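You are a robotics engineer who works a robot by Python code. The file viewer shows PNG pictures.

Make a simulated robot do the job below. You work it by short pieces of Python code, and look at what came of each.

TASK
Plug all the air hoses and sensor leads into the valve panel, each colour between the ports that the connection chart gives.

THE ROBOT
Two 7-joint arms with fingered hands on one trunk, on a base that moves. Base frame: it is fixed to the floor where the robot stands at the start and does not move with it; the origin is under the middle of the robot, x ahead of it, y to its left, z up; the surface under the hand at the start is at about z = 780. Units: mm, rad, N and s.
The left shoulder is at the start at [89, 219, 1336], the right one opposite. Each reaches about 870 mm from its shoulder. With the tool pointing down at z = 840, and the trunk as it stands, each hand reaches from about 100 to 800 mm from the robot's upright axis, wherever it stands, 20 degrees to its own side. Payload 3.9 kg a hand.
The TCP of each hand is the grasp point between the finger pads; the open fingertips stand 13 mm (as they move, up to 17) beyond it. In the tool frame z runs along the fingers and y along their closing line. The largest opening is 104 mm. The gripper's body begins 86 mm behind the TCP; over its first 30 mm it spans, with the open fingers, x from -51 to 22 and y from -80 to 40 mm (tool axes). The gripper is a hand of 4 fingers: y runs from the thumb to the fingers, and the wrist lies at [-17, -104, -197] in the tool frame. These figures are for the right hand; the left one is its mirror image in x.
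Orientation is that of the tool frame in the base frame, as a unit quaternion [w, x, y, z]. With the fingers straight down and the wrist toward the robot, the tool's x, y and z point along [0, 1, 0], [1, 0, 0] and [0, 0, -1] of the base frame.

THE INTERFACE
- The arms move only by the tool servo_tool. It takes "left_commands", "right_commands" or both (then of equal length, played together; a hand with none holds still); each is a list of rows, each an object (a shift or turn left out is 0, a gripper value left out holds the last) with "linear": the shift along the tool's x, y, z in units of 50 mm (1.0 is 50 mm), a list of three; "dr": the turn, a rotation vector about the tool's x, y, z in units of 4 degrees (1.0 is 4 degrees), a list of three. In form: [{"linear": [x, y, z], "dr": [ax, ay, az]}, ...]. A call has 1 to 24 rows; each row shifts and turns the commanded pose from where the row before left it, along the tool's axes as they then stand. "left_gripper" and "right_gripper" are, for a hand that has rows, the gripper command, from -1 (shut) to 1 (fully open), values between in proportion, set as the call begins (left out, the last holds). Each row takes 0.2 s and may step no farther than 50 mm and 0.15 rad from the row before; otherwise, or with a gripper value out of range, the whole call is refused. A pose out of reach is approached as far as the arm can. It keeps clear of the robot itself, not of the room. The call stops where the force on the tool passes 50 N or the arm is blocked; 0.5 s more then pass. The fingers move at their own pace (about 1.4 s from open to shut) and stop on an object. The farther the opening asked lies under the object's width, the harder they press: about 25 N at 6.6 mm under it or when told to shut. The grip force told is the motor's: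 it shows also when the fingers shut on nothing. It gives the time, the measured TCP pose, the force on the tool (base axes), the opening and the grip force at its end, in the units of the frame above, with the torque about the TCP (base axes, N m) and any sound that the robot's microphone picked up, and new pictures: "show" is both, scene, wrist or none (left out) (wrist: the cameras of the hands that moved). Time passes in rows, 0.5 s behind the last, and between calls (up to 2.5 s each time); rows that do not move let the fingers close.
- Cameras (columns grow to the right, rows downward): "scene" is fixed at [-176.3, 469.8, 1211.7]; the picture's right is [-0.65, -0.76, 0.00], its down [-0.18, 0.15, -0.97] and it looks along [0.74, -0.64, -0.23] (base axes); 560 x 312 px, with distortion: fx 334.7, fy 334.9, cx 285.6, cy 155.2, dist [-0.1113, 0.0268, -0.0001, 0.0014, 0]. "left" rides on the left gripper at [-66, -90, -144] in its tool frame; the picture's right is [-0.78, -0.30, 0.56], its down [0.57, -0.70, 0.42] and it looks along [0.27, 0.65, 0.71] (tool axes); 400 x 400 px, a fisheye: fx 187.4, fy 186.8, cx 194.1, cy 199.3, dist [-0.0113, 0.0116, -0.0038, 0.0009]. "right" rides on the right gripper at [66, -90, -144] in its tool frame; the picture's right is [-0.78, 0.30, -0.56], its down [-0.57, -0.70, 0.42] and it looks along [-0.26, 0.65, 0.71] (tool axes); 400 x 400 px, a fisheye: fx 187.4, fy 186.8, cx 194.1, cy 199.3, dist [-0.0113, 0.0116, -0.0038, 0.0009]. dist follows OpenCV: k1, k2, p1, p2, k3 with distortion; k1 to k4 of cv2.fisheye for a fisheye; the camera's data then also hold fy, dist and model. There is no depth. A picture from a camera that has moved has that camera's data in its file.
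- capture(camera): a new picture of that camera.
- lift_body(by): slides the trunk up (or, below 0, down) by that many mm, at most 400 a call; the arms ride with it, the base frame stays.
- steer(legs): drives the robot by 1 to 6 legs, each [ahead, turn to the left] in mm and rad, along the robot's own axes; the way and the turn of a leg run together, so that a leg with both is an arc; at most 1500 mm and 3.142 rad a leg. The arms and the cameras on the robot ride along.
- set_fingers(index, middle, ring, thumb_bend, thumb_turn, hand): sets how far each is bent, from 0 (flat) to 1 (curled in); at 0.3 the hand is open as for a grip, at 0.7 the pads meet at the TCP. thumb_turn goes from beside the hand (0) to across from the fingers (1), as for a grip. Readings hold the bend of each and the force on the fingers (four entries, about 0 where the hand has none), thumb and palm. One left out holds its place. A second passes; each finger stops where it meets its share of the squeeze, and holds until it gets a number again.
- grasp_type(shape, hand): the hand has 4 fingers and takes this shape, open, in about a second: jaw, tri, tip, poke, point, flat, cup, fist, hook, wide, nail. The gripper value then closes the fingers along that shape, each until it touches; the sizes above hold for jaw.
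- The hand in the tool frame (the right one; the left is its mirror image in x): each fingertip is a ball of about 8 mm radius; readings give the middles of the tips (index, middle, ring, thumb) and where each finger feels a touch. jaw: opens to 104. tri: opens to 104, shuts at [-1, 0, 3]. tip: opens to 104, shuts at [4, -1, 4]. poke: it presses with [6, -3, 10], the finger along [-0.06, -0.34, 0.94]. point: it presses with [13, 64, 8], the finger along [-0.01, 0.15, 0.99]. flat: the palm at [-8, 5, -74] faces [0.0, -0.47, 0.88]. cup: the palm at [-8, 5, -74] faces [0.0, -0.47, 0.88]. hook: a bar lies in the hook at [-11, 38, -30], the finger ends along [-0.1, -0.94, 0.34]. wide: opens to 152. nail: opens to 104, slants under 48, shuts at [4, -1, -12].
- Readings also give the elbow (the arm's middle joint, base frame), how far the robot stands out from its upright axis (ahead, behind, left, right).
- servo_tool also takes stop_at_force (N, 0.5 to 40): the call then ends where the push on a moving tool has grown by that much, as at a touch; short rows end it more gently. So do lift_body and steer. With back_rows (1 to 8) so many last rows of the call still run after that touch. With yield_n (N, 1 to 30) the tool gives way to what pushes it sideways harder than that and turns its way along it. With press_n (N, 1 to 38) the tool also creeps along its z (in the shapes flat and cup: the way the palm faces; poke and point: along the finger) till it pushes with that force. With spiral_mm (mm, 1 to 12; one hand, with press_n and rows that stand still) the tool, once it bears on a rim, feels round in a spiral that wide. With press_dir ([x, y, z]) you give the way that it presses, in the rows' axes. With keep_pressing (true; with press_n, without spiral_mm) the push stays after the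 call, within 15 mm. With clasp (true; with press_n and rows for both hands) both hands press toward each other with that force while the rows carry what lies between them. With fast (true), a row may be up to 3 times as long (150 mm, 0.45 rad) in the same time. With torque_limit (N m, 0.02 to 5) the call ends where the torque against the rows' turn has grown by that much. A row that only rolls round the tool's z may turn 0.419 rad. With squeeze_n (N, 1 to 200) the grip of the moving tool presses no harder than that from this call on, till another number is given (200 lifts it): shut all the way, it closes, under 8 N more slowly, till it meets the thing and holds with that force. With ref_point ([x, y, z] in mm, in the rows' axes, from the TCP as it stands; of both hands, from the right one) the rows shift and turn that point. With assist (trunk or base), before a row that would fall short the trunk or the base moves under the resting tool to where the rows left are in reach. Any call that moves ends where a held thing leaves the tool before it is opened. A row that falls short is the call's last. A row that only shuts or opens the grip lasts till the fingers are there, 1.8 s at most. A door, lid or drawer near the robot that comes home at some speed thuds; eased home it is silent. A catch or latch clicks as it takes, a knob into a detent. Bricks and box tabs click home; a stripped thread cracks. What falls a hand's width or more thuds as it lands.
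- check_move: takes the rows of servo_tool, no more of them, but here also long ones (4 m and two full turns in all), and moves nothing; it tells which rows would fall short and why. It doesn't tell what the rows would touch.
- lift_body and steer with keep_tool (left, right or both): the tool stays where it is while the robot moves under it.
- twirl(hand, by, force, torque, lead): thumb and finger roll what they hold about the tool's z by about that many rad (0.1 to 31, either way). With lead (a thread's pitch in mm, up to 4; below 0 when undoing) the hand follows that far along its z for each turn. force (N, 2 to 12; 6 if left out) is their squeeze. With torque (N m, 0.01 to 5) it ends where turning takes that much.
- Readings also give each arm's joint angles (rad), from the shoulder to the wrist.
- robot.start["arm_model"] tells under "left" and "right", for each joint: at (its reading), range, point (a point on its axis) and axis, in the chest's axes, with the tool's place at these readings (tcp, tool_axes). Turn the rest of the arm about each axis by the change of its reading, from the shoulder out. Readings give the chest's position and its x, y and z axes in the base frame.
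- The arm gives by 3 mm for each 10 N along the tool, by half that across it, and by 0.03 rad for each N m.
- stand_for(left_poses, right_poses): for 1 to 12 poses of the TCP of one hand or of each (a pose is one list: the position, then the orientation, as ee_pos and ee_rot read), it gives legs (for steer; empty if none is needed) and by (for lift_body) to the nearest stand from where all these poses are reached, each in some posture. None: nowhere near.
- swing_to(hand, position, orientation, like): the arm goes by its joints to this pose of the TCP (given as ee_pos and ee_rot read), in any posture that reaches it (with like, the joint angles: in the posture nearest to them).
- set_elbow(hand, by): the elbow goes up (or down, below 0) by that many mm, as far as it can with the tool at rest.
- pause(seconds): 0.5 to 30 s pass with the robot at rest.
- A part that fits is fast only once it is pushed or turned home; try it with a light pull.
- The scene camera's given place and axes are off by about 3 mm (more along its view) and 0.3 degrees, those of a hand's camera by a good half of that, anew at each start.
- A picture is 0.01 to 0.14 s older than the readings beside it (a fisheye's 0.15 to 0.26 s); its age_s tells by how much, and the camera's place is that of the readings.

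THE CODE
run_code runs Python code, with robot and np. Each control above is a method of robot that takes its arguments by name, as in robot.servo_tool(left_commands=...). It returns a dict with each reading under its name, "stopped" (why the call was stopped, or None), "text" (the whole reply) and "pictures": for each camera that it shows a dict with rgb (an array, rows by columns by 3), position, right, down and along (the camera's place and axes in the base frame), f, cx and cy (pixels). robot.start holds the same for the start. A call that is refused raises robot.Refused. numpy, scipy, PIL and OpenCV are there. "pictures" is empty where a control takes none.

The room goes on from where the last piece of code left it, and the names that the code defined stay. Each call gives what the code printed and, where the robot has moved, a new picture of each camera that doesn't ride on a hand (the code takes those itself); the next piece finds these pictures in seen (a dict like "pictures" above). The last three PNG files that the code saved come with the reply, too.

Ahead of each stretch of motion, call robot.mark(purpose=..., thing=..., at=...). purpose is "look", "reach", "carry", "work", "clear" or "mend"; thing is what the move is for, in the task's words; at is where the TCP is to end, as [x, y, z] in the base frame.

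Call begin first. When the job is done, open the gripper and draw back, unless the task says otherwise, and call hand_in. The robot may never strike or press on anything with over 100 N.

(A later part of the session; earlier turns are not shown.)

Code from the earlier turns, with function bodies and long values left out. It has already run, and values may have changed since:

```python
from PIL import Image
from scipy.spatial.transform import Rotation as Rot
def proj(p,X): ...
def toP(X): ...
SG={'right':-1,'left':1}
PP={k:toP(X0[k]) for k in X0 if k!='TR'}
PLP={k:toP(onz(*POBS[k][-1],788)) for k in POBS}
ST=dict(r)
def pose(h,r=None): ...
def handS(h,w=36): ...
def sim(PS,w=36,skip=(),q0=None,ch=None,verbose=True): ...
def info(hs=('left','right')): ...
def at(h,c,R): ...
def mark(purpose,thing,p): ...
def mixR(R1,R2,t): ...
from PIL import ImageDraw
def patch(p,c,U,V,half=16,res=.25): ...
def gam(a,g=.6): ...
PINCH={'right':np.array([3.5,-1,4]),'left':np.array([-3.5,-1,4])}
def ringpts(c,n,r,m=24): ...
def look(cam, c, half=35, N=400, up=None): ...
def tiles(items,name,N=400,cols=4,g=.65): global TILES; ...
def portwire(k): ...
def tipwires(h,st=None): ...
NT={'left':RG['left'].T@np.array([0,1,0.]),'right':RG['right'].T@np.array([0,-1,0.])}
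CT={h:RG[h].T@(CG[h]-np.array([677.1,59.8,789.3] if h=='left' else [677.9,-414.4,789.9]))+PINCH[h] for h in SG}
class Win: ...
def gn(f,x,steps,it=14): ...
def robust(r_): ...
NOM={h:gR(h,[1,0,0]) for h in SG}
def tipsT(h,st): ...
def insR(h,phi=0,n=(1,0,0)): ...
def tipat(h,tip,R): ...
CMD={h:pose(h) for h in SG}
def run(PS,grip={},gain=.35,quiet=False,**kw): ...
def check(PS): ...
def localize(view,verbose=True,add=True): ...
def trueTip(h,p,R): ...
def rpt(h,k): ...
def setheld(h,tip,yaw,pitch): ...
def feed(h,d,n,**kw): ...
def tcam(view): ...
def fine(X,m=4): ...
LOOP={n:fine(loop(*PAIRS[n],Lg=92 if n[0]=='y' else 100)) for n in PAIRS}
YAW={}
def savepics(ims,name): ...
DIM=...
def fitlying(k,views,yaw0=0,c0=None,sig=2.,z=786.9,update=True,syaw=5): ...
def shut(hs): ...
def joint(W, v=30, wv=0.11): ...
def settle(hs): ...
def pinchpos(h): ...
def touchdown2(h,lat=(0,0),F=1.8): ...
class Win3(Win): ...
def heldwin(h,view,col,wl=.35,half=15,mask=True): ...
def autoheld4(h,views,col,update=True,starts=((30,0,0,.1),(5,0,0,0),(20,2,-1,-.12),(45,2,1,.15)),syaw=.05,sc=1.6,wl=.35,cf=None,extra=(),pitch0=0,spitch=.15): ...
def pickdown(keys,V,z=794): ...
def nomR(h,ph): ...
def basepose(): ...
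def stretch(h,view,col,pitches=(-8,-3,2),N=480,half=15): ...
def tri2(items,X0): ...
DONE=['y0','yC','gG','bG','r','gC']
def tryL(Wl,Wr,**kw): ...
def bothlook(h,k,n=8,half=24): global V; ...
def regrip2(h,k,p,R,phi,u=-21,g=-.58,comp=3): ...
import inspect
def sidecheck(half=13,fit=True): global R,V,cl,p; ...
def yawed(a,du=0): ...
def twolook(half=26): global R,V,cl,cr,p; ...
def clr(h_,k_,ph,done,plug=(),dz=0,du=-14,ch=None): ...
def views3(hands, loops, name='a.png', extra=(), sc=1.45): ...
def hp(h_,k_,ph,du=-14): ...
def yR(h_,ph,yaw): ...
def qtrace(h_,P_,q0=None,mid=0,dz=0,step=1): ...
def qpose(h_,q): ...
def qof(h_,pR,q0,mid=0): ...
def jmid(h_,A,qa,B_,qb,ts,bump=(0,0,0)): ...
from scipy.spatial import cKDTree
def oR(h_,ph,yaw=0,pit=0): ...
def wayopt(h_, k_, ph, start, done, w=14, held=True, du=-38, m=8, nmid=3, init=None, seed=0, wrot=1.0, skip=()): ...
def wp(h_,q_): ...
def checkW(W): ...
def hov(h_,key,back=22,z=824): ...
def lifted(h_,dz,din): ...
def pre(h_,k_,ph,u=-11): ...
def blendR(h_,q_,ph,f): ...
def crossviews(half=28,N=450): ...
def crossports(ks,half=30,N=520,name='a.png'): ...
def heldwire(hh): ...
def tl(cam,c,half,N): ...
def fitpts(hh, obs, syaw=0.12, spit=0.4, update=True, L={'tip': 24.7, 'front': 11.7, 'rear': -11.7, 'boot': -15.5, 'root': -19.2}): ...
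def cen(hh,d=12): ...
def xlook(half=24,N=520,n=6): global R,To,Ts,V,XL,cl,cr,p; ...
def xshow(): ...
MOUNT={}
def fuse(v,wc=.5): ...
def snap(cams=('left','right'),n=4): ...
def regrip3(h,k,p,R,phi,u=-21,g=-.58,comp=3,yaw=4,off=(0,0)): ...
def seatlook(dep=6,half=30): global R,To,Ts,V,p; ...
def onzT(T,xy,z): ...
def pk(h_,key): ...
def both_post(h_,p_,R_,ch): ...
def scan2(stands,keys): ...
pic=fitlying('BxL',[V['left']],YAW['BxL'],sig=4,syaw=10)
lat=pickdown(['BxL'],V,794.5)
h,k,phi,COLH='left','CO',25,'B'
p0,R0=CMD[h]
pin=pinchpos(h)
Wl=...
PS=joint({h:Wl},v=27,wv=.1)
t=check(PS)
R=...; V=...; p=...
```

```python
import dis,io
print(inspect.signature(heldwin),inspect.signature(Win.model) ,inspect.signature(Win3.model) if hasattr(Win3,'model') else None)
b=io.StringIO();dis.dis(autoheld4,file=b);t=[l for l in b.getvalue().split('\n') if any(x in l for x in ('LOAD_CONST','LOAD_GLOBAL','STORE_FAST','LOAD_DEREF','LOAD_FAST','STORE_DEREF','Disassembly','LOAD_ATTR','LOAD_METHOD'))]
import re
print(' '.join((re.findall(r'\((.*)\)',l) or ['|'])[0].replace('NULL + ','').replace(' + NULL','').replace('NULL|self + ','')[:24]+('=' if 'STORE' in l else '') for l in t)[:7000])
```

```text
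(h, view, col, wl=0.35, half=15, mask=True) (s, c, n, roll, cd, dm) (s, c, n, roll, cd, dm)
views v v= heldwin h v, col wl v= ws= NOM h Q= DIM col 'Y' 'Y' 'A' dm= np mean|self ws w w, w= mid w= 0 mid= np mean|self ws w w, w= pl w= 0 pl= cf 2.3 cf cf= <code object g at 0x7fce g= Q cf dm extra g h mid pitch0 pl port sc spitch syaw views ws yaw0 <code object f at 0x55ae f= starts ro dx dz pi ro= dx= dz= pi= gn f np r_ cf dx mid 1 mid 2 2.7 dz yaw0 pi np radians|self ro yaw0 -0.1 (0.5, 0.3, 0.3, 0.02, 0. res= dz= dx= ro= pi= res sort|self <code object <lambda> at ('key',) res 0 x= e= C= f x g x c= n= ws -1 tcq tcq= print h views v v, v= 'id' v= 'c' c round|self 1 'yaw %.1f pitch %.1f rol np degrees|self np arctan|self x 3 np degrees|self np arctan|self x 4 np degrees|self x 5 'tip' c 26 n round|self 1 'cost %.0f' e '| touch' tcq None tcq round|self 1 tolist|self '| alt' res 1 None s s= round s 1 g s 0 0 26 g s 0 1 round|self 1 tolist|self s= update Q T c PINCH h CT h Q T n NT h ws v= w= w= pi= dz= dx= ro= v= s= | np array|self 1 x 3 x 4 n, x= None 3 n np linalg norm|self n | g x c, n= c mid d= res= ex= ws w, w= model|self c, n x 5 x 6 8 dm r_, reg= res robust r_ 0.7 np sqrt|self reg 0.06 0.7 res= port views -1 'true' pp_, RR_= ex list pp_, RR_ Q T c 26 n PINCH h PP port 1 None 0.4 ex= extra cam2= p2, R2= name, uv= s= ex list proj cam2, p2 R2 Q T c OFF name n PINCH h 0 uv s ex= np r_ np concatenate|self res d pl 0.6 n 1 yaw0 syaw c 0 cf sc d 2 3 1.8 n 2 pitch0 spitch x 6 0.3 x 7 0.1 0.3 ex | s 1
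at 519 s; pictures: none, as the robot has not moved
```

```python
def autoheld5(h,view,col,update=True,syaw=.08,yaw0=None,pitch0=.08,spitch=.2,cf=2.3,sc=1.8,extra=()):
    w=heldwin(h,view,col);Q=NOM[h];dm=DIM['Y' if col=='Y' else 'A'];mid,pl=w.mid,w.pl
    if yaw0 is None: yaw0=-SG[h]*np.clip((SG[h]*view['st'][h+'_fingertips'][3][0]-1.0)*.03,-.1,.15)
    def g(x): n=np.array([1,x[3],x[4]]);return x[:3],n/np.linalg.norm(n)
    def f(x):
        c,n=g(x);d=c-mid;r_,reg=w.model(c,n,x[5],x[6:8],dm);ex=[]
        for (cam,bk_),xy,off,sg in extra:
            p_,R_=view.get('true',view['tool']);X=p_+R_@(Q.T@(c+off*n)+PINCH[h]);ex+=list((proj(cam,X)[0]-bk_(np.array(xy,float)))*np.linalg.norm(X-cam['position'])/cam['f']/sg)
        return np.r_[robust(r_)*.7,np.sqrt(reg/.06)*.7,d@pl/.6,(n[1]-yaw0)/syaw,(c[0]-cf)/sc,(d[2]+2.7)/1.8,(n[2]-pitch0)/spitch,x[6]/2,x[7]/2,ex]
    x0=np.r_[cf,mid[1],mid[2]-2.7,yaw0,pitch0,np.radians(30),0,0]
    grid=sorted([(float((f(np.r_[x0[:6],a,b])**2).sum()),a,b) for a in np.arange(-1.6,1.7,.2) for b in np.arange(-1.8,.7,.2)])[0]
    res=[]
    for ro,dz,pi in ((30,0,0),(5,0,-.08),(20,-1,.1),(45,1,-.1),(55,0,.1)):
        x,e,C=gn(f,np.r_[x0[:2],x0[2]+dz,yaw0,pitch0+pi,np.radians(ro),grid[1:]],(.5,.3,.3,.02,.02,.08,.04,.04));res.append((e,x))
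    res.sort(key=lambda t:t[0]);e,x=res[0];f(x);c,n=g(x)
    print(h,'c',c.round(1),'yaw %.1f pitch %.1f roll %.0f'%(np.degrees(np.arctan(x[3])),np.degrees(np.arctan(x[4])),np.degrees(x[5])),'cd',x[6:].round(1),'tip',(c+26*n).round(1),'cost %.0f'%e,'yaw0 %.1f'%np.degrees(yaw0),'| touch',None if w.tcq is None else w.tcq.round(1).tolist(),'| alt',[(round(e_),(g(x_)[0]+26*g(x_)[1]).round(1).tolist()) for e_,x_ in res[1:]])
    if update: CT[h]=Q.T@c+PINCH[h];NT[h]=Q.T@n
    return w
w=autoheld5(h,V[h],'B');savepics([w.pic(400)],'a.png')
print('tip-port',(trueTip(h,p,R)[0]-PP[k]).round(1),trueTip(h,p,R)[1].round(3))
cw=tcam(V[h]);tiles([(cw,PP['V1A'],14,portwire('V1A'),'V1A'),(cw,PP['FO'],14,portwire('FO'),'FO'),(cw,PP['P']-[24,0,0],20,[ringpts(PP['P']-[x,0,0],[1,0,0],7) for x in (0,23.4)],'P'),(cw,PP['AIR']-[24,0,0],20,[ringpts(PP['AIR']-[x,0,0],[1,0,0],7) for x in (0,23.4)],'AIR')],'b.png',N=380)
```

```text
left c [-0.6  1.8 -1.2] yaw -10.5 pitch -3.5 roll 35 cd [ 0.8 -1. ] tip [24.9 -2.9 -2.8] cost 89 yaw0 -5.8 | touch [[0.2, -6.6, 0.1], [0.7, 9.4, 3.1]] | alt [(90, [25.3, -3.4, -2.1]), (90, [25.1, -3.3, -2.1]), (90, [25.2, -2.9, -2.3]), (92, [24.9, -3.3, -3.1])]
tip-port [-16.5  -2.8  -0.1] [ 0.979 -0.2   -0.041]
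at 519 s; pictures: a.png, b.png
```

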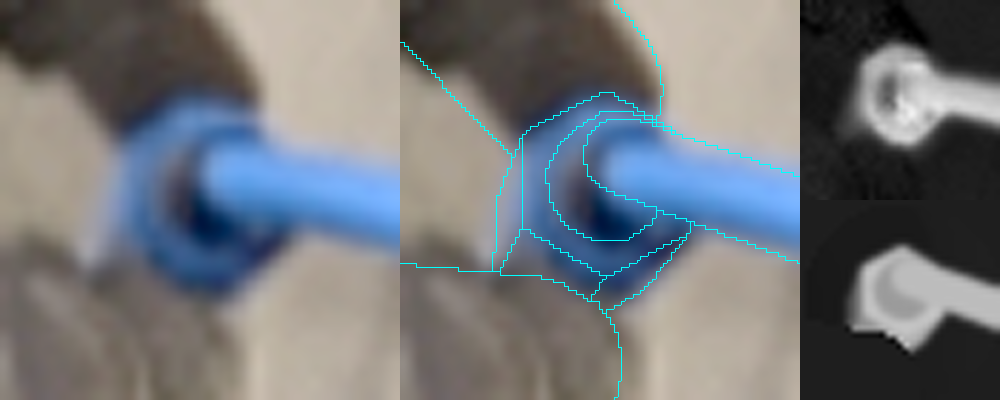

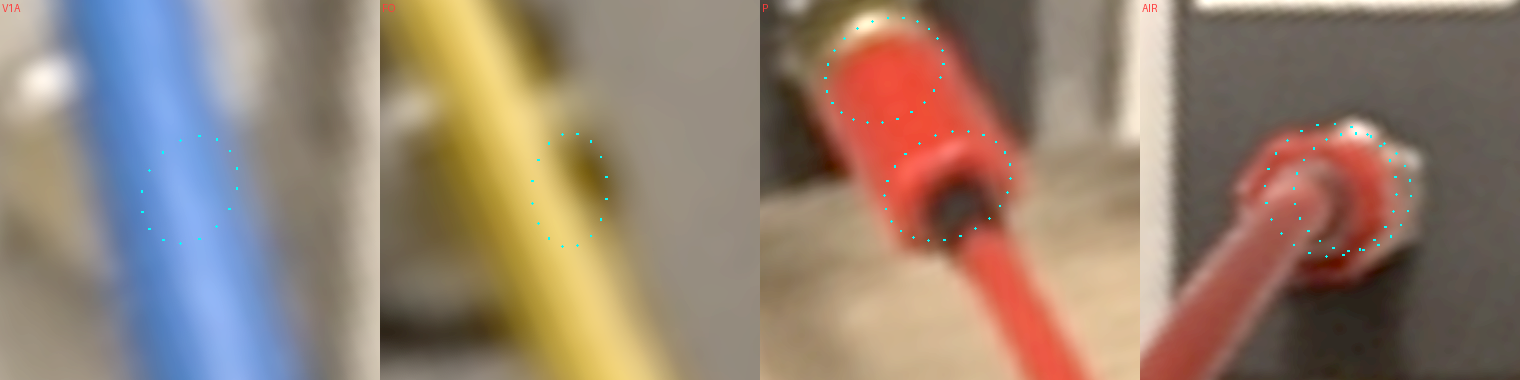

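```python
def viewsearch(o,k_,other,N=5000,seed=0,loops=None,box=((470,640),(-290,-110),(940,1090))):
    rg=np.random.default_rng(seed);s=handS(o,25);L=np.vstack([LOOP[n] for n in (loops or DONE)]);tree=cKDTree(L);t,Rm=MOUNT[o];out=[]
    so=handS(other[0],14);Xo=so[:,:3]@other[2].T+other[1];p0,R0=CMD[o]
    for i in range(N):
        q_=np.r_[[rg.uniform(*b) for b in box],rg.uniform(-35,20),rg.uniform(-35,15),0];p_,R_=wp(o,q_);X=s[:,:3]@R_.T+p_
        d=(tree.query(X)[0]-s[:,3]-3).min()
        if d<12: continue
        cam=p_+R_@t;ax=R_@Rm[:,2];ok=True;vis=99
        for T in (PP[k_],PP[k_]-[10,0,0]):
            D=np.linalg.norm(T-cam);v=(T-cam)/D
            def segd(Y): a=np.clip((Y-cam)@v,25,D-12);return np.linalg.norm(Y-cam-a[:,None]*v,axis=1)
            vis=min(vis,(segd(X[:52])-s[:52,3]).min()-4,segd(L).min()-5,(segd(Xo[3:])-so[3:,3]).min()+4)
        if vis<3 or v@ax<.55: continue
        if (np.linalg.norm(X[:,None]-Xo[None],axis=2)-s[:,3][:,None]-so[:,3][None]).min()<25: continue
        out.append((round(D+.25*np.linalg.norm(p_-p0)+60*Rot.from_matrix(R_@R0.T).magnitude()+200*max(v[0]-.65,0)),q_.round().astype(int).tolist(),'D%.0f vis%.0f clr%.0f'%(D,vis,d),(cam-PP[k_]).round().tolist()))
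    out.sort(key=lambda x:x[0])
    for x in out[:6]: print(x)
    return out
LOOP['bC']=fine(np.array([[682,-188,891],[640,-187,884],[590,-183,876],[550,-175,864],[515,-150,838],[505,-105,815],[530,-55,820],[580,-22,865],[625,-18,930],[660,-25,972]],float)) if False else LOOP['bC']
o=viewsearch('right','CO',('left',)+tipat('left',PP['CO']-[4,0,0],insR('left',25)))
```

```text
(387, [624, -120, 997, -3, 12, 0], 'D293 vis4 clr14', [-265.0, -130.0, 61.0])
(387, [630, -112, 1048, -10, -1, 0], 'D307 vis5 clr29', [-245.0, -156.0, 119.0])
(394, [620, -122, 1024, -2, 3, 0], 'D310 vis4 clr19', [-260.0, -161.0, 86.0])
(403, [620, -113, 1054, 3, -1, 0], 'D315 vis3 clr29', [-255.0, -166.0, 109.0])
(405, [629, -112, 1052, -7, -33, 0], 'D315 vis6 clr19', [-186.0, -233.0, 119.0])
(406, [608, -127, 1053, -8, 7, 0], 'D328 vis4 clr20', [-277.0, -148.0, 122.0])
at 519 s; pictures: none, as the robot has not moved
```

```python
setheld(h,[25.5,-2.6,-1.8],-9,-2);phi=30
pt,Rt=V[h]['tool'];pt=pt+[.3,.2,1.2]
R2=mixR(Rt,insR(h,phi),.8);a,b=tipat(h,PP[k]+[-6.5,0,0],R2);pc,Rc=CMD[h];Re=Rc@Rt.T
tg=(pc+(a-pt),Re@b)
Wl=[(pc+(tg[0]-pc)*f_,mixR(Rc,tg[1],f_)) for f_ in (.1,.45,1)]
Wr=[wp('right',np.array(x,float)) for x in ([495,-128,1020,-9,-8,0],[565,-118,1046,-8,-24,0],[624,-114,1053,-7,-33,0])]
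PS=joint({'left':Wl,'right':Wr},v=32,wv=.1);q=sim(PS,w=20,skip=('CO',));t=check(PS)
```

```text
left n 9 ikerr 0 margin (np.float64(0.82), 2, 5) q [ 0.33  0.79 -0.37  1.61  2.01 -0.46 -1.68] [('~gC', (-2.6, 6, 9)), ('~yC', (19.1, 8, 6)), ('CI', (19.4, 0, 37)), ('CS', (21.6, 8, 5))]
right n 9 ikerr 0 margin (np.float64(0.36), 3, 4) q [ 1.08  0.78 -1.25  1.86  0.97 -0.44 -0.69] [('~gF', (21.6, 8, 14)), ('~gC', (46.9, 6, 0)), ('~yC', (49.3, 8, 0)), ('FI', (53.6, 8, 11))]
arm-arm (49, 8)
check: every row is in reach
at 519 s; pictures: scene
```

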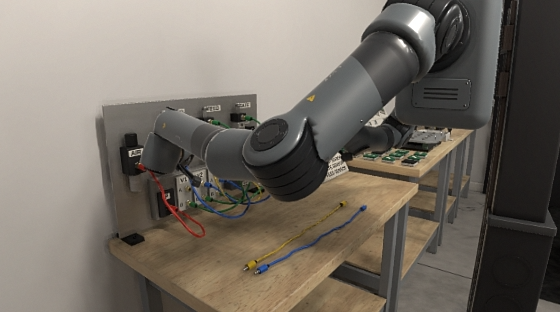

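```python
mark('look','blue plug nose before CLAMP OUT',Wr[-1][0])
r=run(PS,gain=0);xlook(half=27,n=3)
Image.fromarray(np.hstack([np.array(Image.fromarray(gam(V[c]['rgb'].astype(float),.8)).resize((700,700),Image.LANCZOS)) for c in ('left','right')])).save('c.png')
```

```text
left end err [ 0.8  0.3 -0.2] [-0.08 -0.08  0.07]
right end err [-2.3  0.   3.7] [-0.14 -0.18 -0.2 ]
loc v329 [ 0.15  0.85  0.12 -0.04 -0.1   0.08] {'CO': [-1.3, 0.4], 'FO': [-0.7, -0.7], 'FS': [-1.0, -0.5], 'V1A': [0.1, -1.5]} rms 0.5
loc v328 [ 0.49  0.05  0.99 -0.07 -0.03  0.05] {'FO': [-1.0, -1.3], 'V1A': [-0.2, -1.5]} rms 0.3
tip-port [-5.4 -0.7 -0.5] [ 0.999 -0.034 -0.006] err [ 0.8  0.3 -0.2] F [ 0.2  0.3 -0.3] gf 10.8 touch [[-5.1, 5.4, 4.7], None, None, [1.4, -8.9, 2.9]]
at 521 s; pictures: scene, a.png, c.png
```

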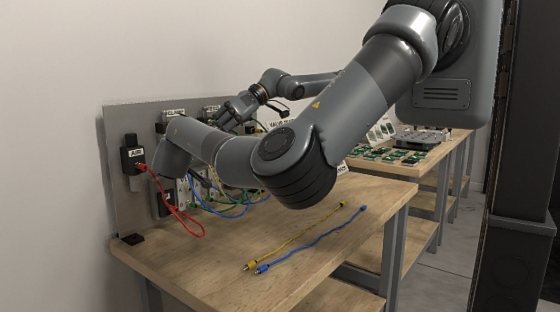

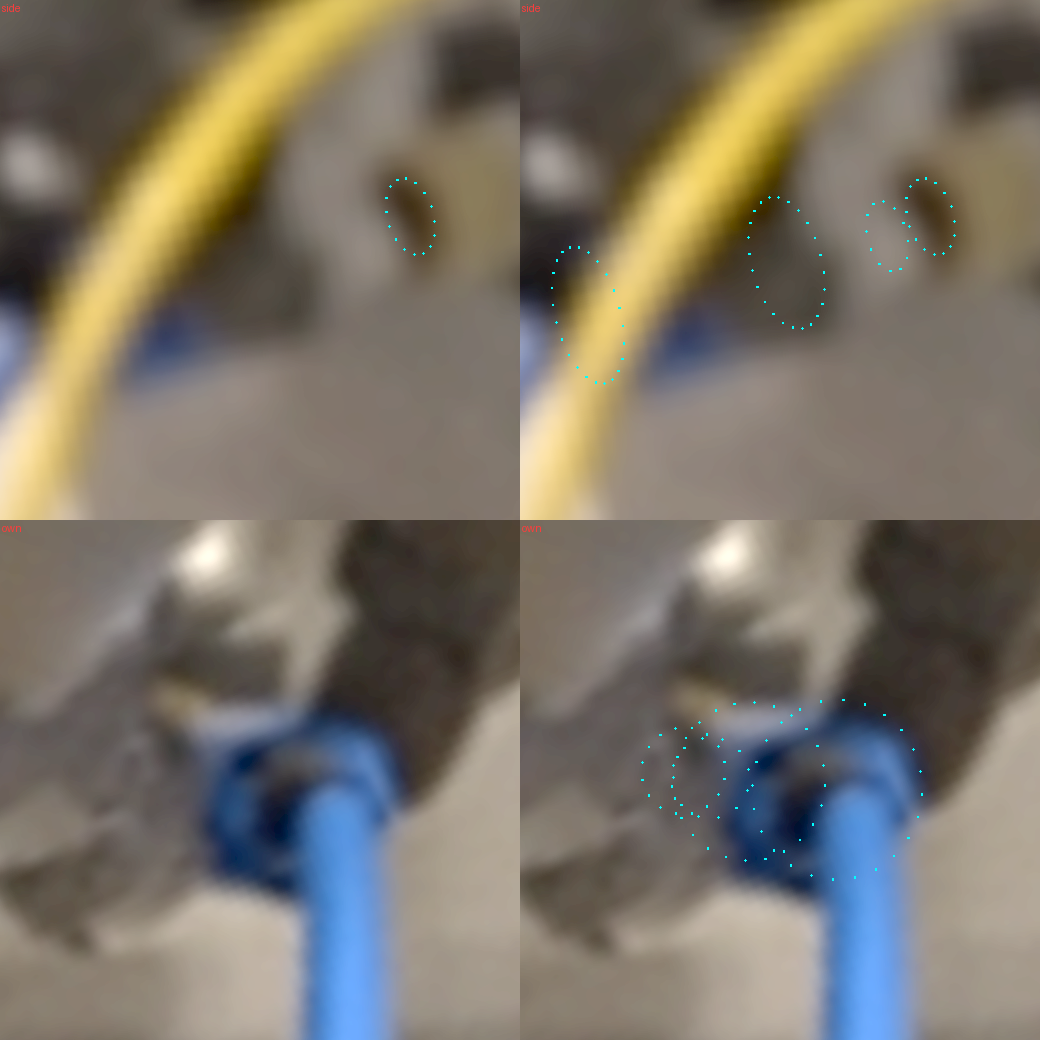

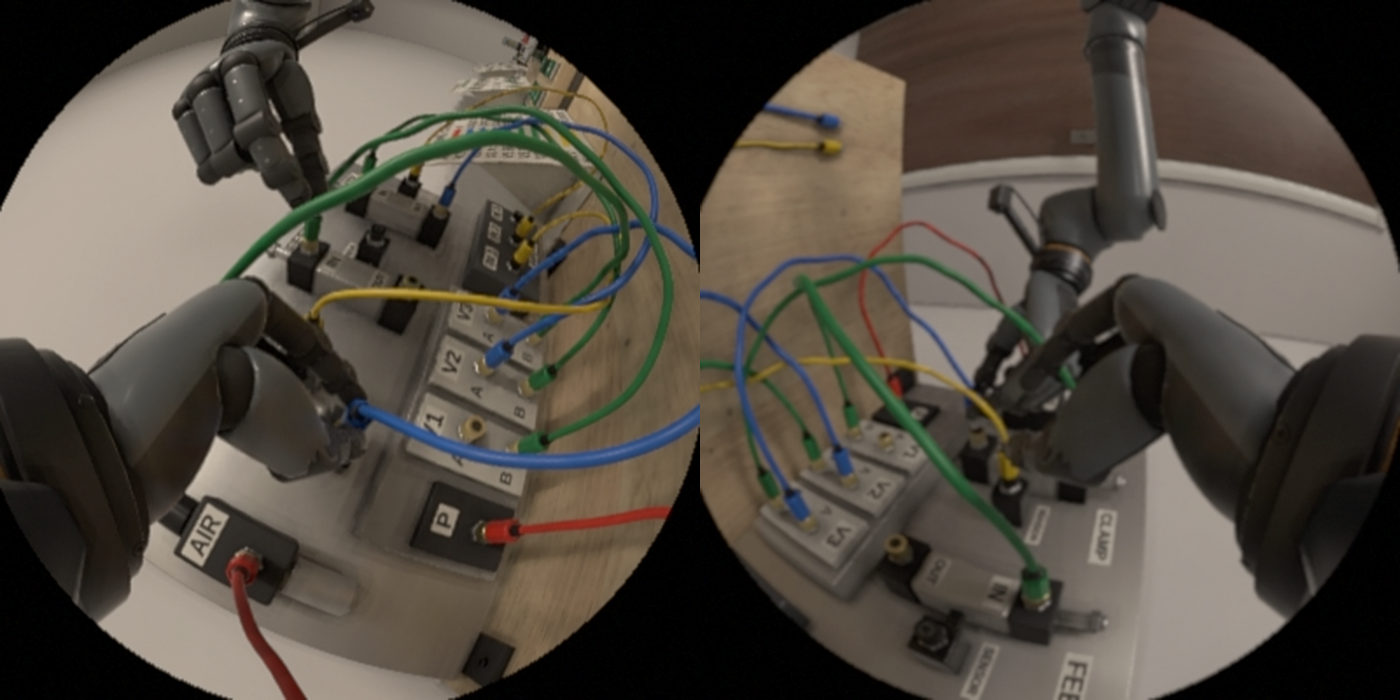

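```python
w=autoheld5(h,V[h],'B');savepics([w.pic(400)],'b.png')
print('tip-port',(trueTip(h,p,R)[0]-PP[k]).round(1),trueTip(h,p,R)[1].round(3))
def enh(cam,c,half,wires,N=560,lo=12,hi=80):
    a,pr_,bk_=look(cam,c,half,N);a=a.astype(float);m=a[N//4:-N//4,N//4:-N//4];l,u_=np.percentile(m,lo/4),np.percentile(m,100-(100-hi)/8);a=np.clip((a-l)/(u_-l),0,1)*255
    im=Image.fromarray(a.astype(np.uint8));im2=im.copy();d=ImageDraw.Draw(im2)
    for w_ in wires:
        for x,y in pr_(w_): d.ellipse([x-1,y-1,x+1,y+1],fill=(0,255,255))
    return np.hstack([np.array(im),np.array(im2)]),(cam,bk_)
Vr=snap(('right',),n=6)['right'];localize(Vr,add=False)
a,Te=enh(tcam(Vr),PP[k]-[8,0,0],16,heldwire(h)+portwire(k));Image.fromarray(a).save('a.png')
```

```text
left c [-0.1  1.7 -1.8] yaw -9.9 pitch -3.3 roll 32 cd [ 0.9 -0.8] tip [25.5 -2.8 -3.3] cost 100 yaw0 -3.8 | touch [[0.9, -6.5, -0.3], [1.7, 9.0, 2.8]] | alt [(100, [25.9, -2.5, -3.2]), (102, [25.4, -2.1, -3.7]), (102, [26.7, -1.4, -5.1]), (106, [25.3, -2.4, -4.7])]
tip-port [-5.4 -1.6 -1.7] [ 0.998 -0.059 -0.018]
loc v330 [ 0.16  0.88  0.12 -0.05 -0.1   0.08] {'CO': [-1.3, 0.3], 'FO': [-0.7, -0.7], 'FS': [-1.1, -0.5], 'V1A': [0.1, -1.5]} rms 0.5
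at 521 s; pictures: b.png, a.png
```

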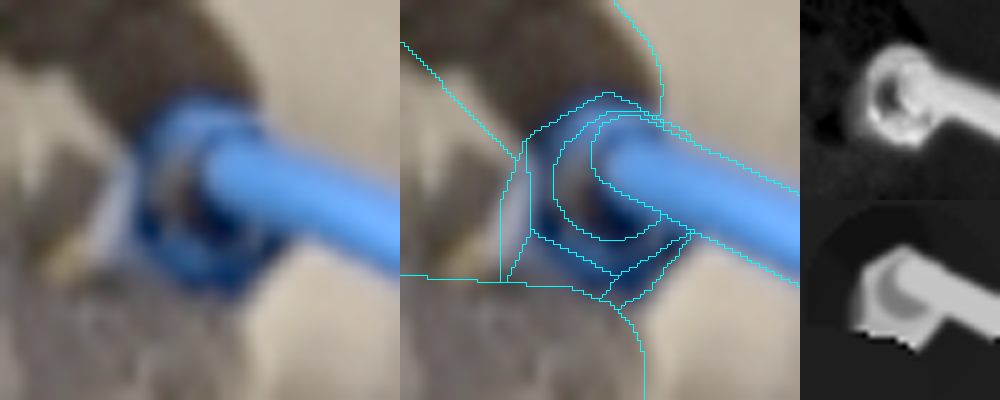

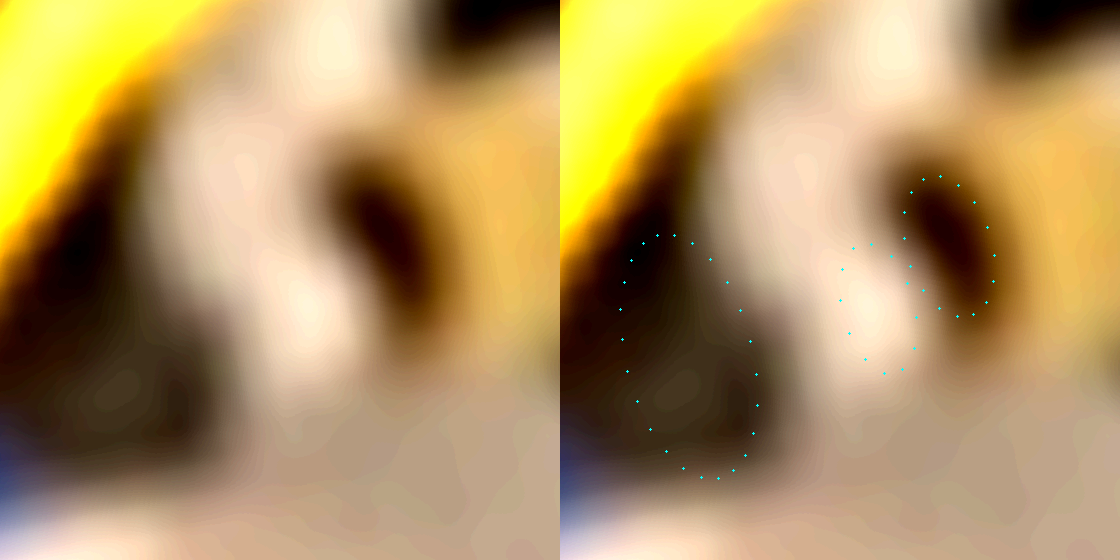

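```python
mark('work','blue hose plug into CLAMP OUT',at(h,PP[k]-[19,0,0],insR(h,phi))[0])
pc,Rc=CMD[h];r=run({h:[(pc+np.array(x),Rc) for x in ([1,1.3,1.6],[3,1.6,1.9])]},gain=0,quiet=True)
def nosecheck(n=3):
    global V,p,R
    o='left' if h=='right' else 'right'
    V=snap(('left','right'),n=n);localize(V[o],add=False,verbose=False);p,R=localize(V[h])
    print('tip-port',(trueTip(h,p,R)[0]-PP[k]).round(1),trueTip(h,p,R)[1].round(3),'err',(pose(h)[0]-CMD[h][0]).round(1),'F',toP(ST[h+'_force']).round(1),'gf',ST[h+'_grip_force'],'touch',ST.get(h+'_touch'))
    a,_=enh(tcam(V[o]),PP[k]-[6,0,0],16,heldwire(h)+portwire(k),N=480);tiles([(tcam(V[h]),PP[k]-[24,0,0],20,heldwire(h)+portwire(k),'own')],'a.png',N=480)
    Image.fromarray(np.hstack([a,np.array(Image.open('a.png'))])).save('a.png')
nosecheck()
```

```text
loc v331 [ 0.08 -0.12  1.74 -0.09 -0.05 -0.02] {'FO': [0.2, -2.2], 'V1A': [0.1, -2.1]} rms 0.3
tip-port [-2.1 -0.8 -0.6] [ 0.998 -0.06  -0.018] err [ 1.3 -0.5 -1.7] F [-0.7  0.2 -1.4] gf 11.3 touch [[-5.3, 4.8, 4.4], None, None, [0.5, -9.4, 2.9]]
at 522 s; pictures: scene, a.png
```

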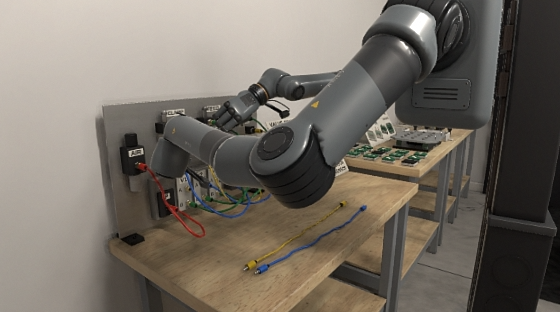

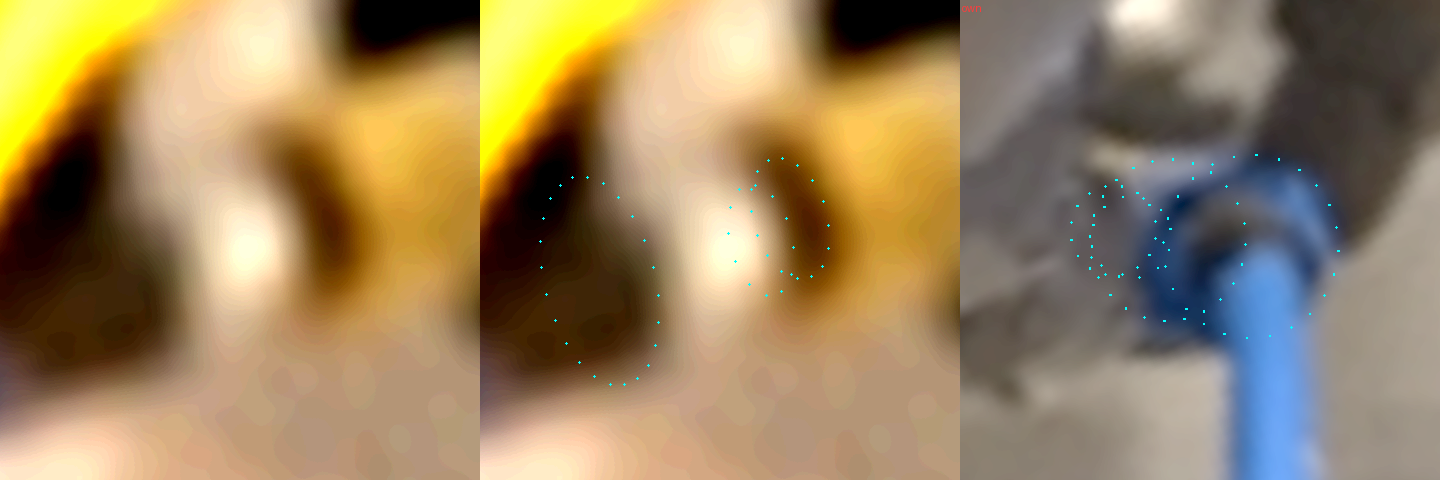

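```python
pc,Rc=CMD[h];r=run({h:[(pc+np.array([x,.8,.5]),Rc) for x in (.6,2.2,4,6,8,10,12)]},gain=0,quiet=True,stop_at_force=4.5);rpt(h,k)
nosecheck()
```

```text
>> stopped in row 4 (left hand): the force on the tool changed by as much as was asked; the commanded pose now lies on the row's line, as far along as the tool got
left tip-port (reading) [-1.6  0.7 -1.6] n [ 0.998 -0.06  -0.019] F [-3.1  0.4 -0.4] T [-0.02  0.01  0.01] gf 20.5 ff [18.9, 0.0, 0.0, 0.0, 19.2, 0.0] touch [[-5.2, 4.2, 3.7], None, None, [3.1, -8.7, 1.4]]
loc v333 [ 0.37 -0.06  1.25 -0.06 -0.05  0.02] {'FO': [-0.4, -1.5], 'V1A': [-0.1, -1.8]} rms 0.3
tip-port [-1.1  0.4 -0.2] [ 0.998 -0.059 -0.018] err [0. 0. 0.] F [-3.1  0.4 -0.4] gf 20.5 touch [[-5.2, 4.2, 3.7], None, None, [3.1, -8.7, 1.4]]
at 523 s; pictures: scene, a.png
```

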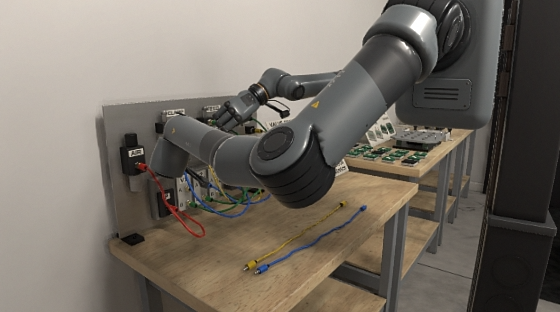

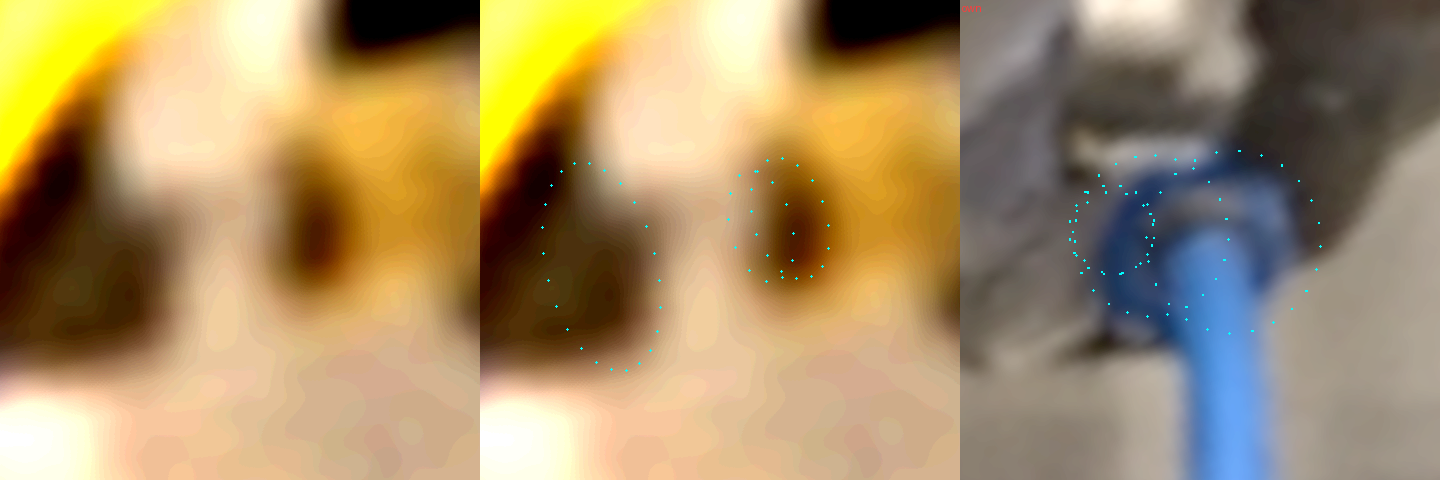

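```python
co,cw=tcam(V['right']),tcam(V[h]);tips=[p+R@t for t in tipsT(h,V[h]['st'])]
print((np.array(tips)-PP[k]).round(1),'pinch',(p+R@PINCH[h]-PP[k]).round(1),'cams',(co['position']-PP[k]).round(),(cw['position']-PP[k]).round());info([h])
def tw(cam): return [ringpts(t,t-cam['position'],8,24) for t in tips]
ax=[ringpts(PP[k]+[x,0,0],[1,0,0],r_) for x,r_ in ((0,8.2),(-13,7),(-36.4,7),(-44,3.5))]
tiles([(co,PP[k]-[24,0,0],34,[],'side'),(co,PP[k]-[24,0,0],34,ax+tw(co),'side'),(cw,PP[k]-[22,0,0],24,[],'own'),(cw,PP[k]-[22,0,0],24,ax+tw(cw),'own')],'a.png',N=640,cols=2,g=.8)
w=autoheld5(h,V[h],'B',update=False);savepics([w.pic(400)],'b.png')
```

```text
[[-25.9  -5.7   6. ]
 [-25.8  17.    0.7]] pinch [-26.7   1.4   2.6] cams [-192. -233.  125.] [-199.   64.    8.]
left pinch [685.9 -24.5 978.8] F [-3.1  0.4 -0.4] w 5.3 gf 20.5 tips [-6.3, 6.5, 4.0] [5.6, -13.4, 1.7] ff [18.9, 0.0, 0.0, 0.0, 19.2, 0.0] q [ 0.34  0.77 -0.36  1.58  2.   -0.48 -1.68]
left c [ 0.4  3.2 -0.8] yaw -15.8 pitch -2.2 roll -11 cd [ 0.4 -0.4] tip [25.4 -3.9 -1.7] cost 107 yaw0 -7.9 | touch [[-0.1, -5.4, 0.1], [1.7, 9.2, 5.1]] | alt [(108, [25.7, -3.2, -2.1]), (108, [25.6, -3.2, -2.4]), (110, [26.3, -3.2, -2.2]), (116, [27.2, -2.4, -1.8])]
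at 523 s; pictures: a.png, b.png
```

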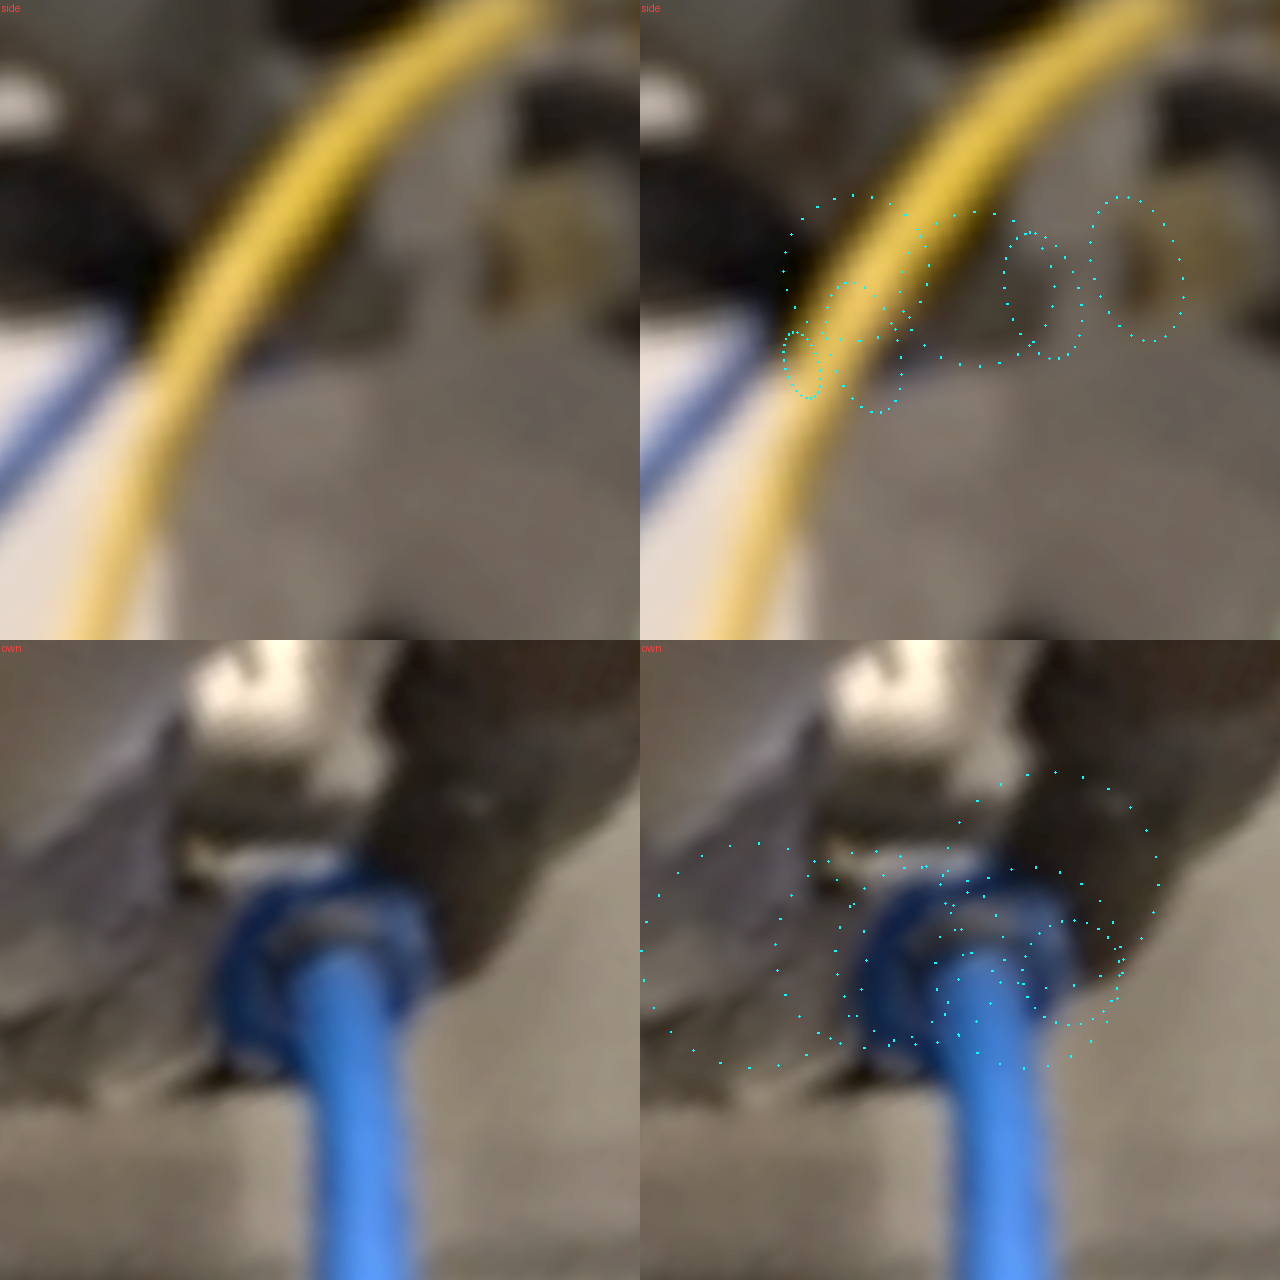

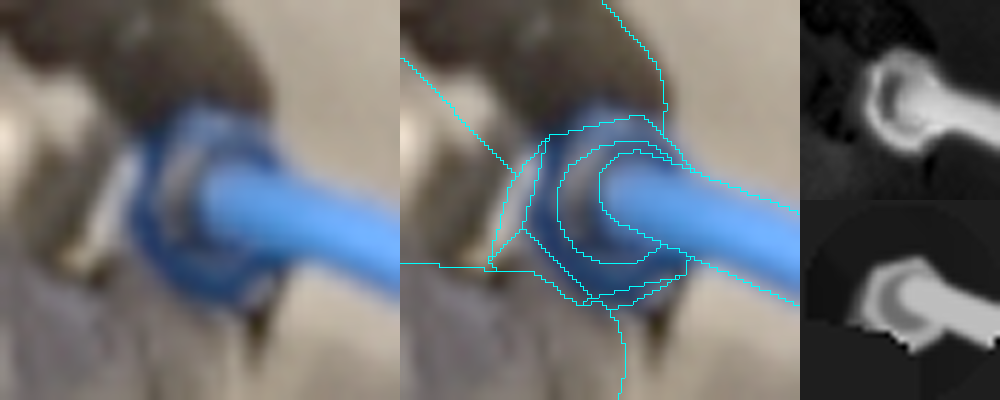

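```python
mark('mend','blue hose plug: re-aim at CLAMP OUT',pose(h)[0]+[-2,-3,0])
pc,Rc=CMD[h];r=run({h:[(pc+np.array(x),Rc) for x in ([-3.2,-.3,0],[-3.6,-2,.2],[-2.6,-3.2,.3])]},gain=0,quiet=True);info([h])
nosecheck(4)
```

```text
left pinch [684.3 -27.4 981.3] F [ 0.5 -0.5 -1.1] w 5.8 gf 11.2 tips [-7.1, 7.8, 4.1] [5.5, -13.5, 2.2] ff [12.3, 0.0, 0.0, 0.0, 12.5, 0.1] q [ 0.34  0.78 -0.37  1.6   1.99 -0.47 -1.67]
loc v335 [ 0.27  0.07  0.71 -0.02 -0.04  0.  ] {'FO': [-0.3, -0.8], 'V1A': [-0.3, -1.1]} rms 0.2
tip-port [-2.8 -2.4  1.2] [ 0.998 -0.058 -0.019] err [0.9 0.3 2.2] F [ 0.5 -0.5 -1.1] gf 11.2 touch [[-5.0, 4.5, 4.2], None, None, [2.0, -9.3, 2.5]]
at 524 s; pictures: scene, a.png
```

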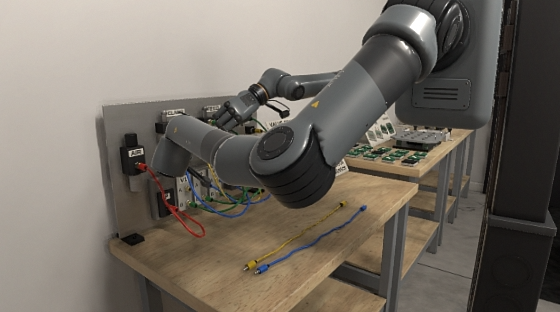

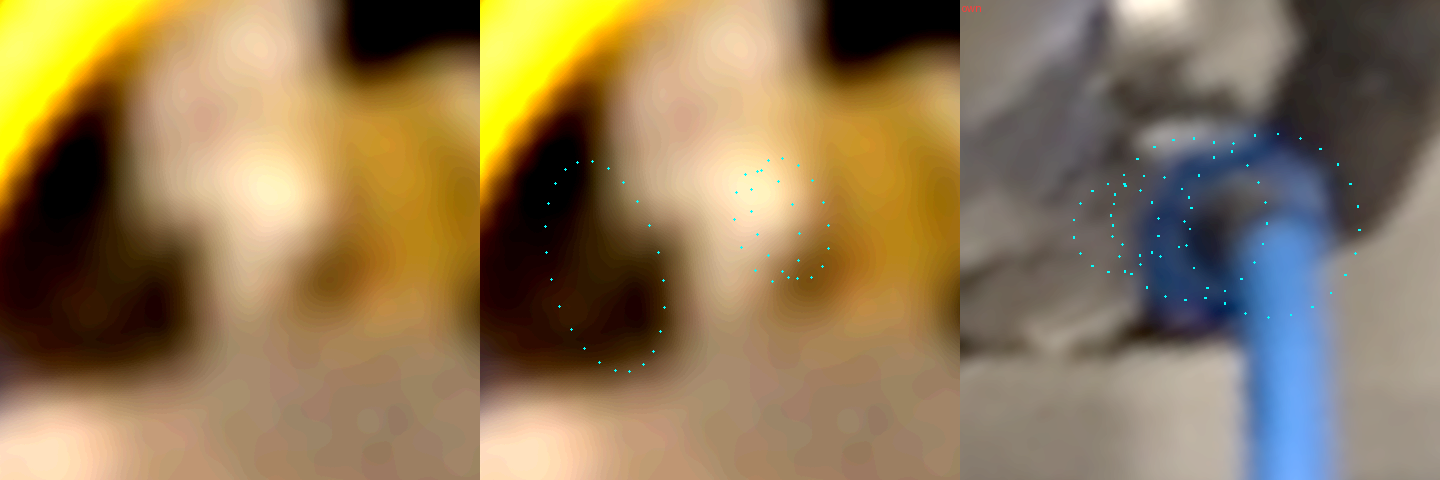

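```python
mark('work','blue hose plug into CLAMP OUT',at(h,PP[k]-[19,0,0],insR(h,phi))[0])
feed(h,[.8,0,-1.3],1);nosecheck(4)
```

```text
loc v337 [ 0.24 -0.41  2.67 -0.1  -0.05 -0.  ] {'FO': [0.2, -3.1], 'V1A': [0.5, -3.3]} rms 0.3
tip-port [-2.3 -2.9  0.8] [ 0.998 -0.06  -0.018] err [0.8 0.5 0.5] F [ 0.1  0.5 -0.4] gf 11.7 touch [[-4.8, 4.1, 3.9], None, None, [1.5, -8.9, 2.7]]
at 524 s; pictures: scene, a.png
```

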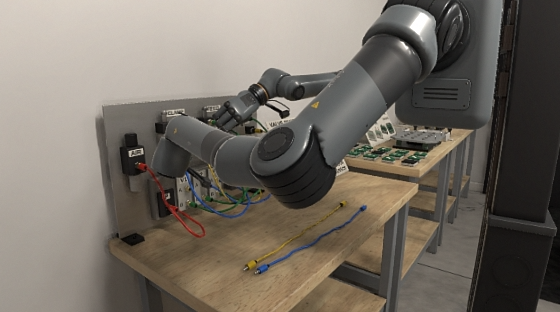

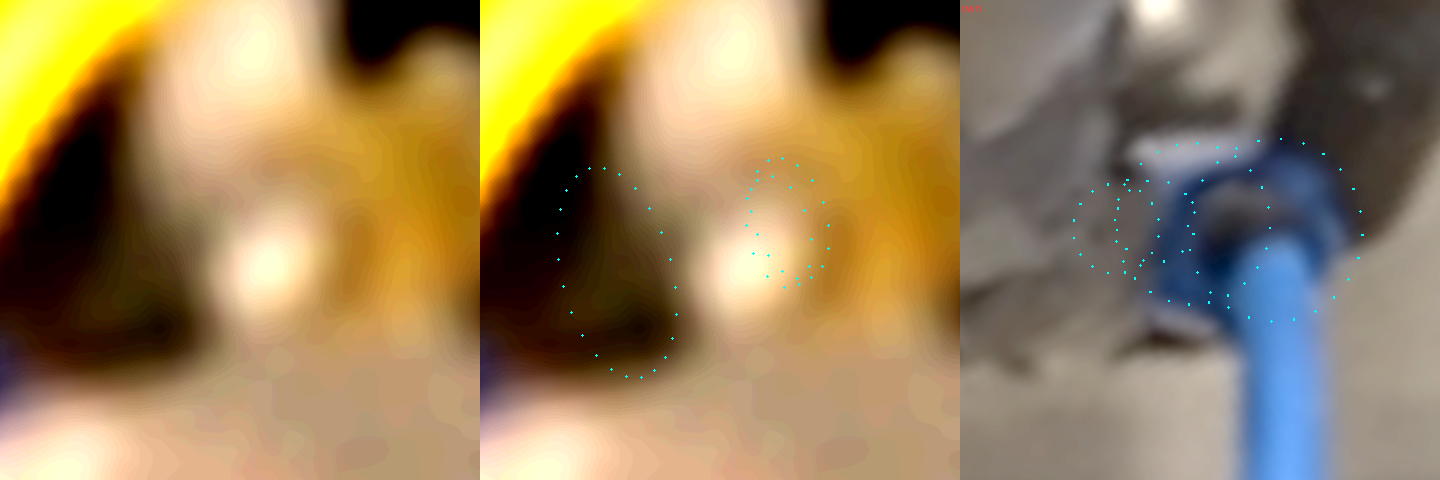

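```python
pc,Rc=CMD[h];r=run({h:[(pc+np.array([x,0,.3]),Rc) for x in (1.5,3.2,5,7,9,11,13)]},gain=0,quiet=True,stop_at_force=4.5);rpt(h,k)
nosecheck()
```

```text
>> stopped in row 6 (left hand): the force on the tool changed by as much as was asked; the commanded pose now lies on the row's line, as far along as the tool got
left tip-port (reading) [ 2.8 -2.1 -1.9] n [ 0.998 -0.058 -0.019] F [-0.2  0.6 -1.6] T [0.01 0.01 0.06] gf 23.1 ff [22.3, 0.1, 0.0, 0.1, 23.3, 0.0] touch [[-5.9, 3.2, 4.6], None, None, [4.4, -9.5, 2.2]]
loc v339 [ 0.75  0.07  0.33  0.02 -0.03  0.06] {'FO': [-1.4, -0.1], 'V1A': [-0.5, -1.1]} rms 0.4
tip-port [ 3.7 -1.9 -1.7] [ 0.998 -0.057 -0.019] err [0. 0. 0.] F [-0.2  0.6 -1.6] gf 23.1 touch [[-5.9, 3.2, 4.6], None, None, [4.4, -9.5, 2.2]]
at 526 s; pictures: scene, a.png
```

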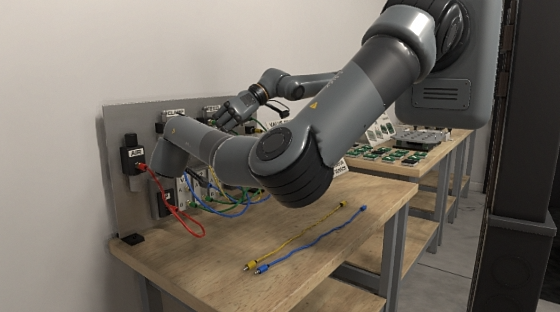

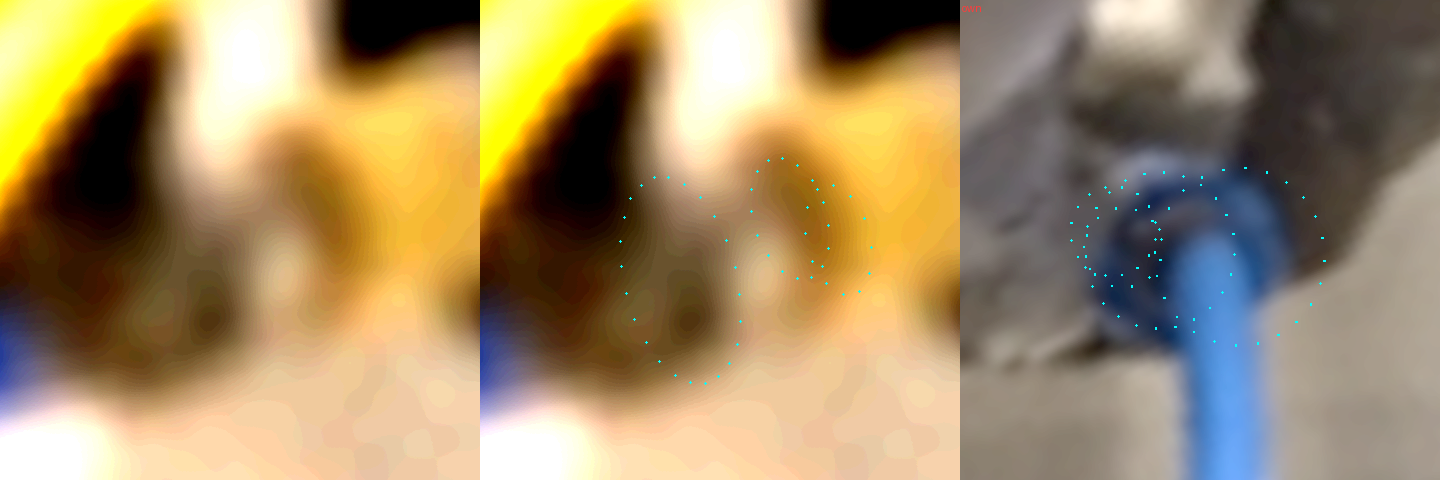

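```python
info([h]);seatlook(dep=6,half=30)
w=autoheld5(h,V[h],'B',update=False);savepics([w.pic(400)],'b.png')
tips=[p+R@t for t in tipsT(h,V[h]['st'])];print((np.array(tips)-PP[k]).round(1))
```

```text
left pinch [690.3 -27.3 978.5] F [-0.2  0.6 -1.6] w 3.0 gf 23.1 tips [-6.9, 7.2, 3.9] [7.2, -13.0, 2.0] ff [22.3, 0.1, 0.0, 0.1, 23.3, 0.0] q [ 0.35  0.76 -0.36  1.57  1.99 -0.48 -1.68]
loc v341 [ 0.75  0.07  0.33  0.02 -0.03  0.06] {'FO': [-1.4, -0.1], 'V1A': [-0.5, -1.1]} rms 0.4
pinch-port [-21.9  -1.    1.2] err [0. 0. 0.]
touch [[-21.3, -5.6, 2.3], [-20.4, 10.8, 0.8]]
left c [0.3 3.5 0.2] yaw -15.4 pitch -1.6 roll 54 cd [ 0.5 -0.5] tip [25.4 -3.4 -0.5] cost 105 yaw0 -8.6 | touch [[-0.0, -4.6, -1.2], [3.0, 10.3, 5.4]] | alt [(106, [26.2, -2.5, -1.0]), (107, [26.3, -2.6, -1.5]), (107, [25.4, -3.4, 0.2]), (110, [26.2, -2.4, -1.9])]
[[-21.4  -9.    4.7]
 [-19.8  15.2   0.1]]
at 526 s; pictures: a.png, b.png
```

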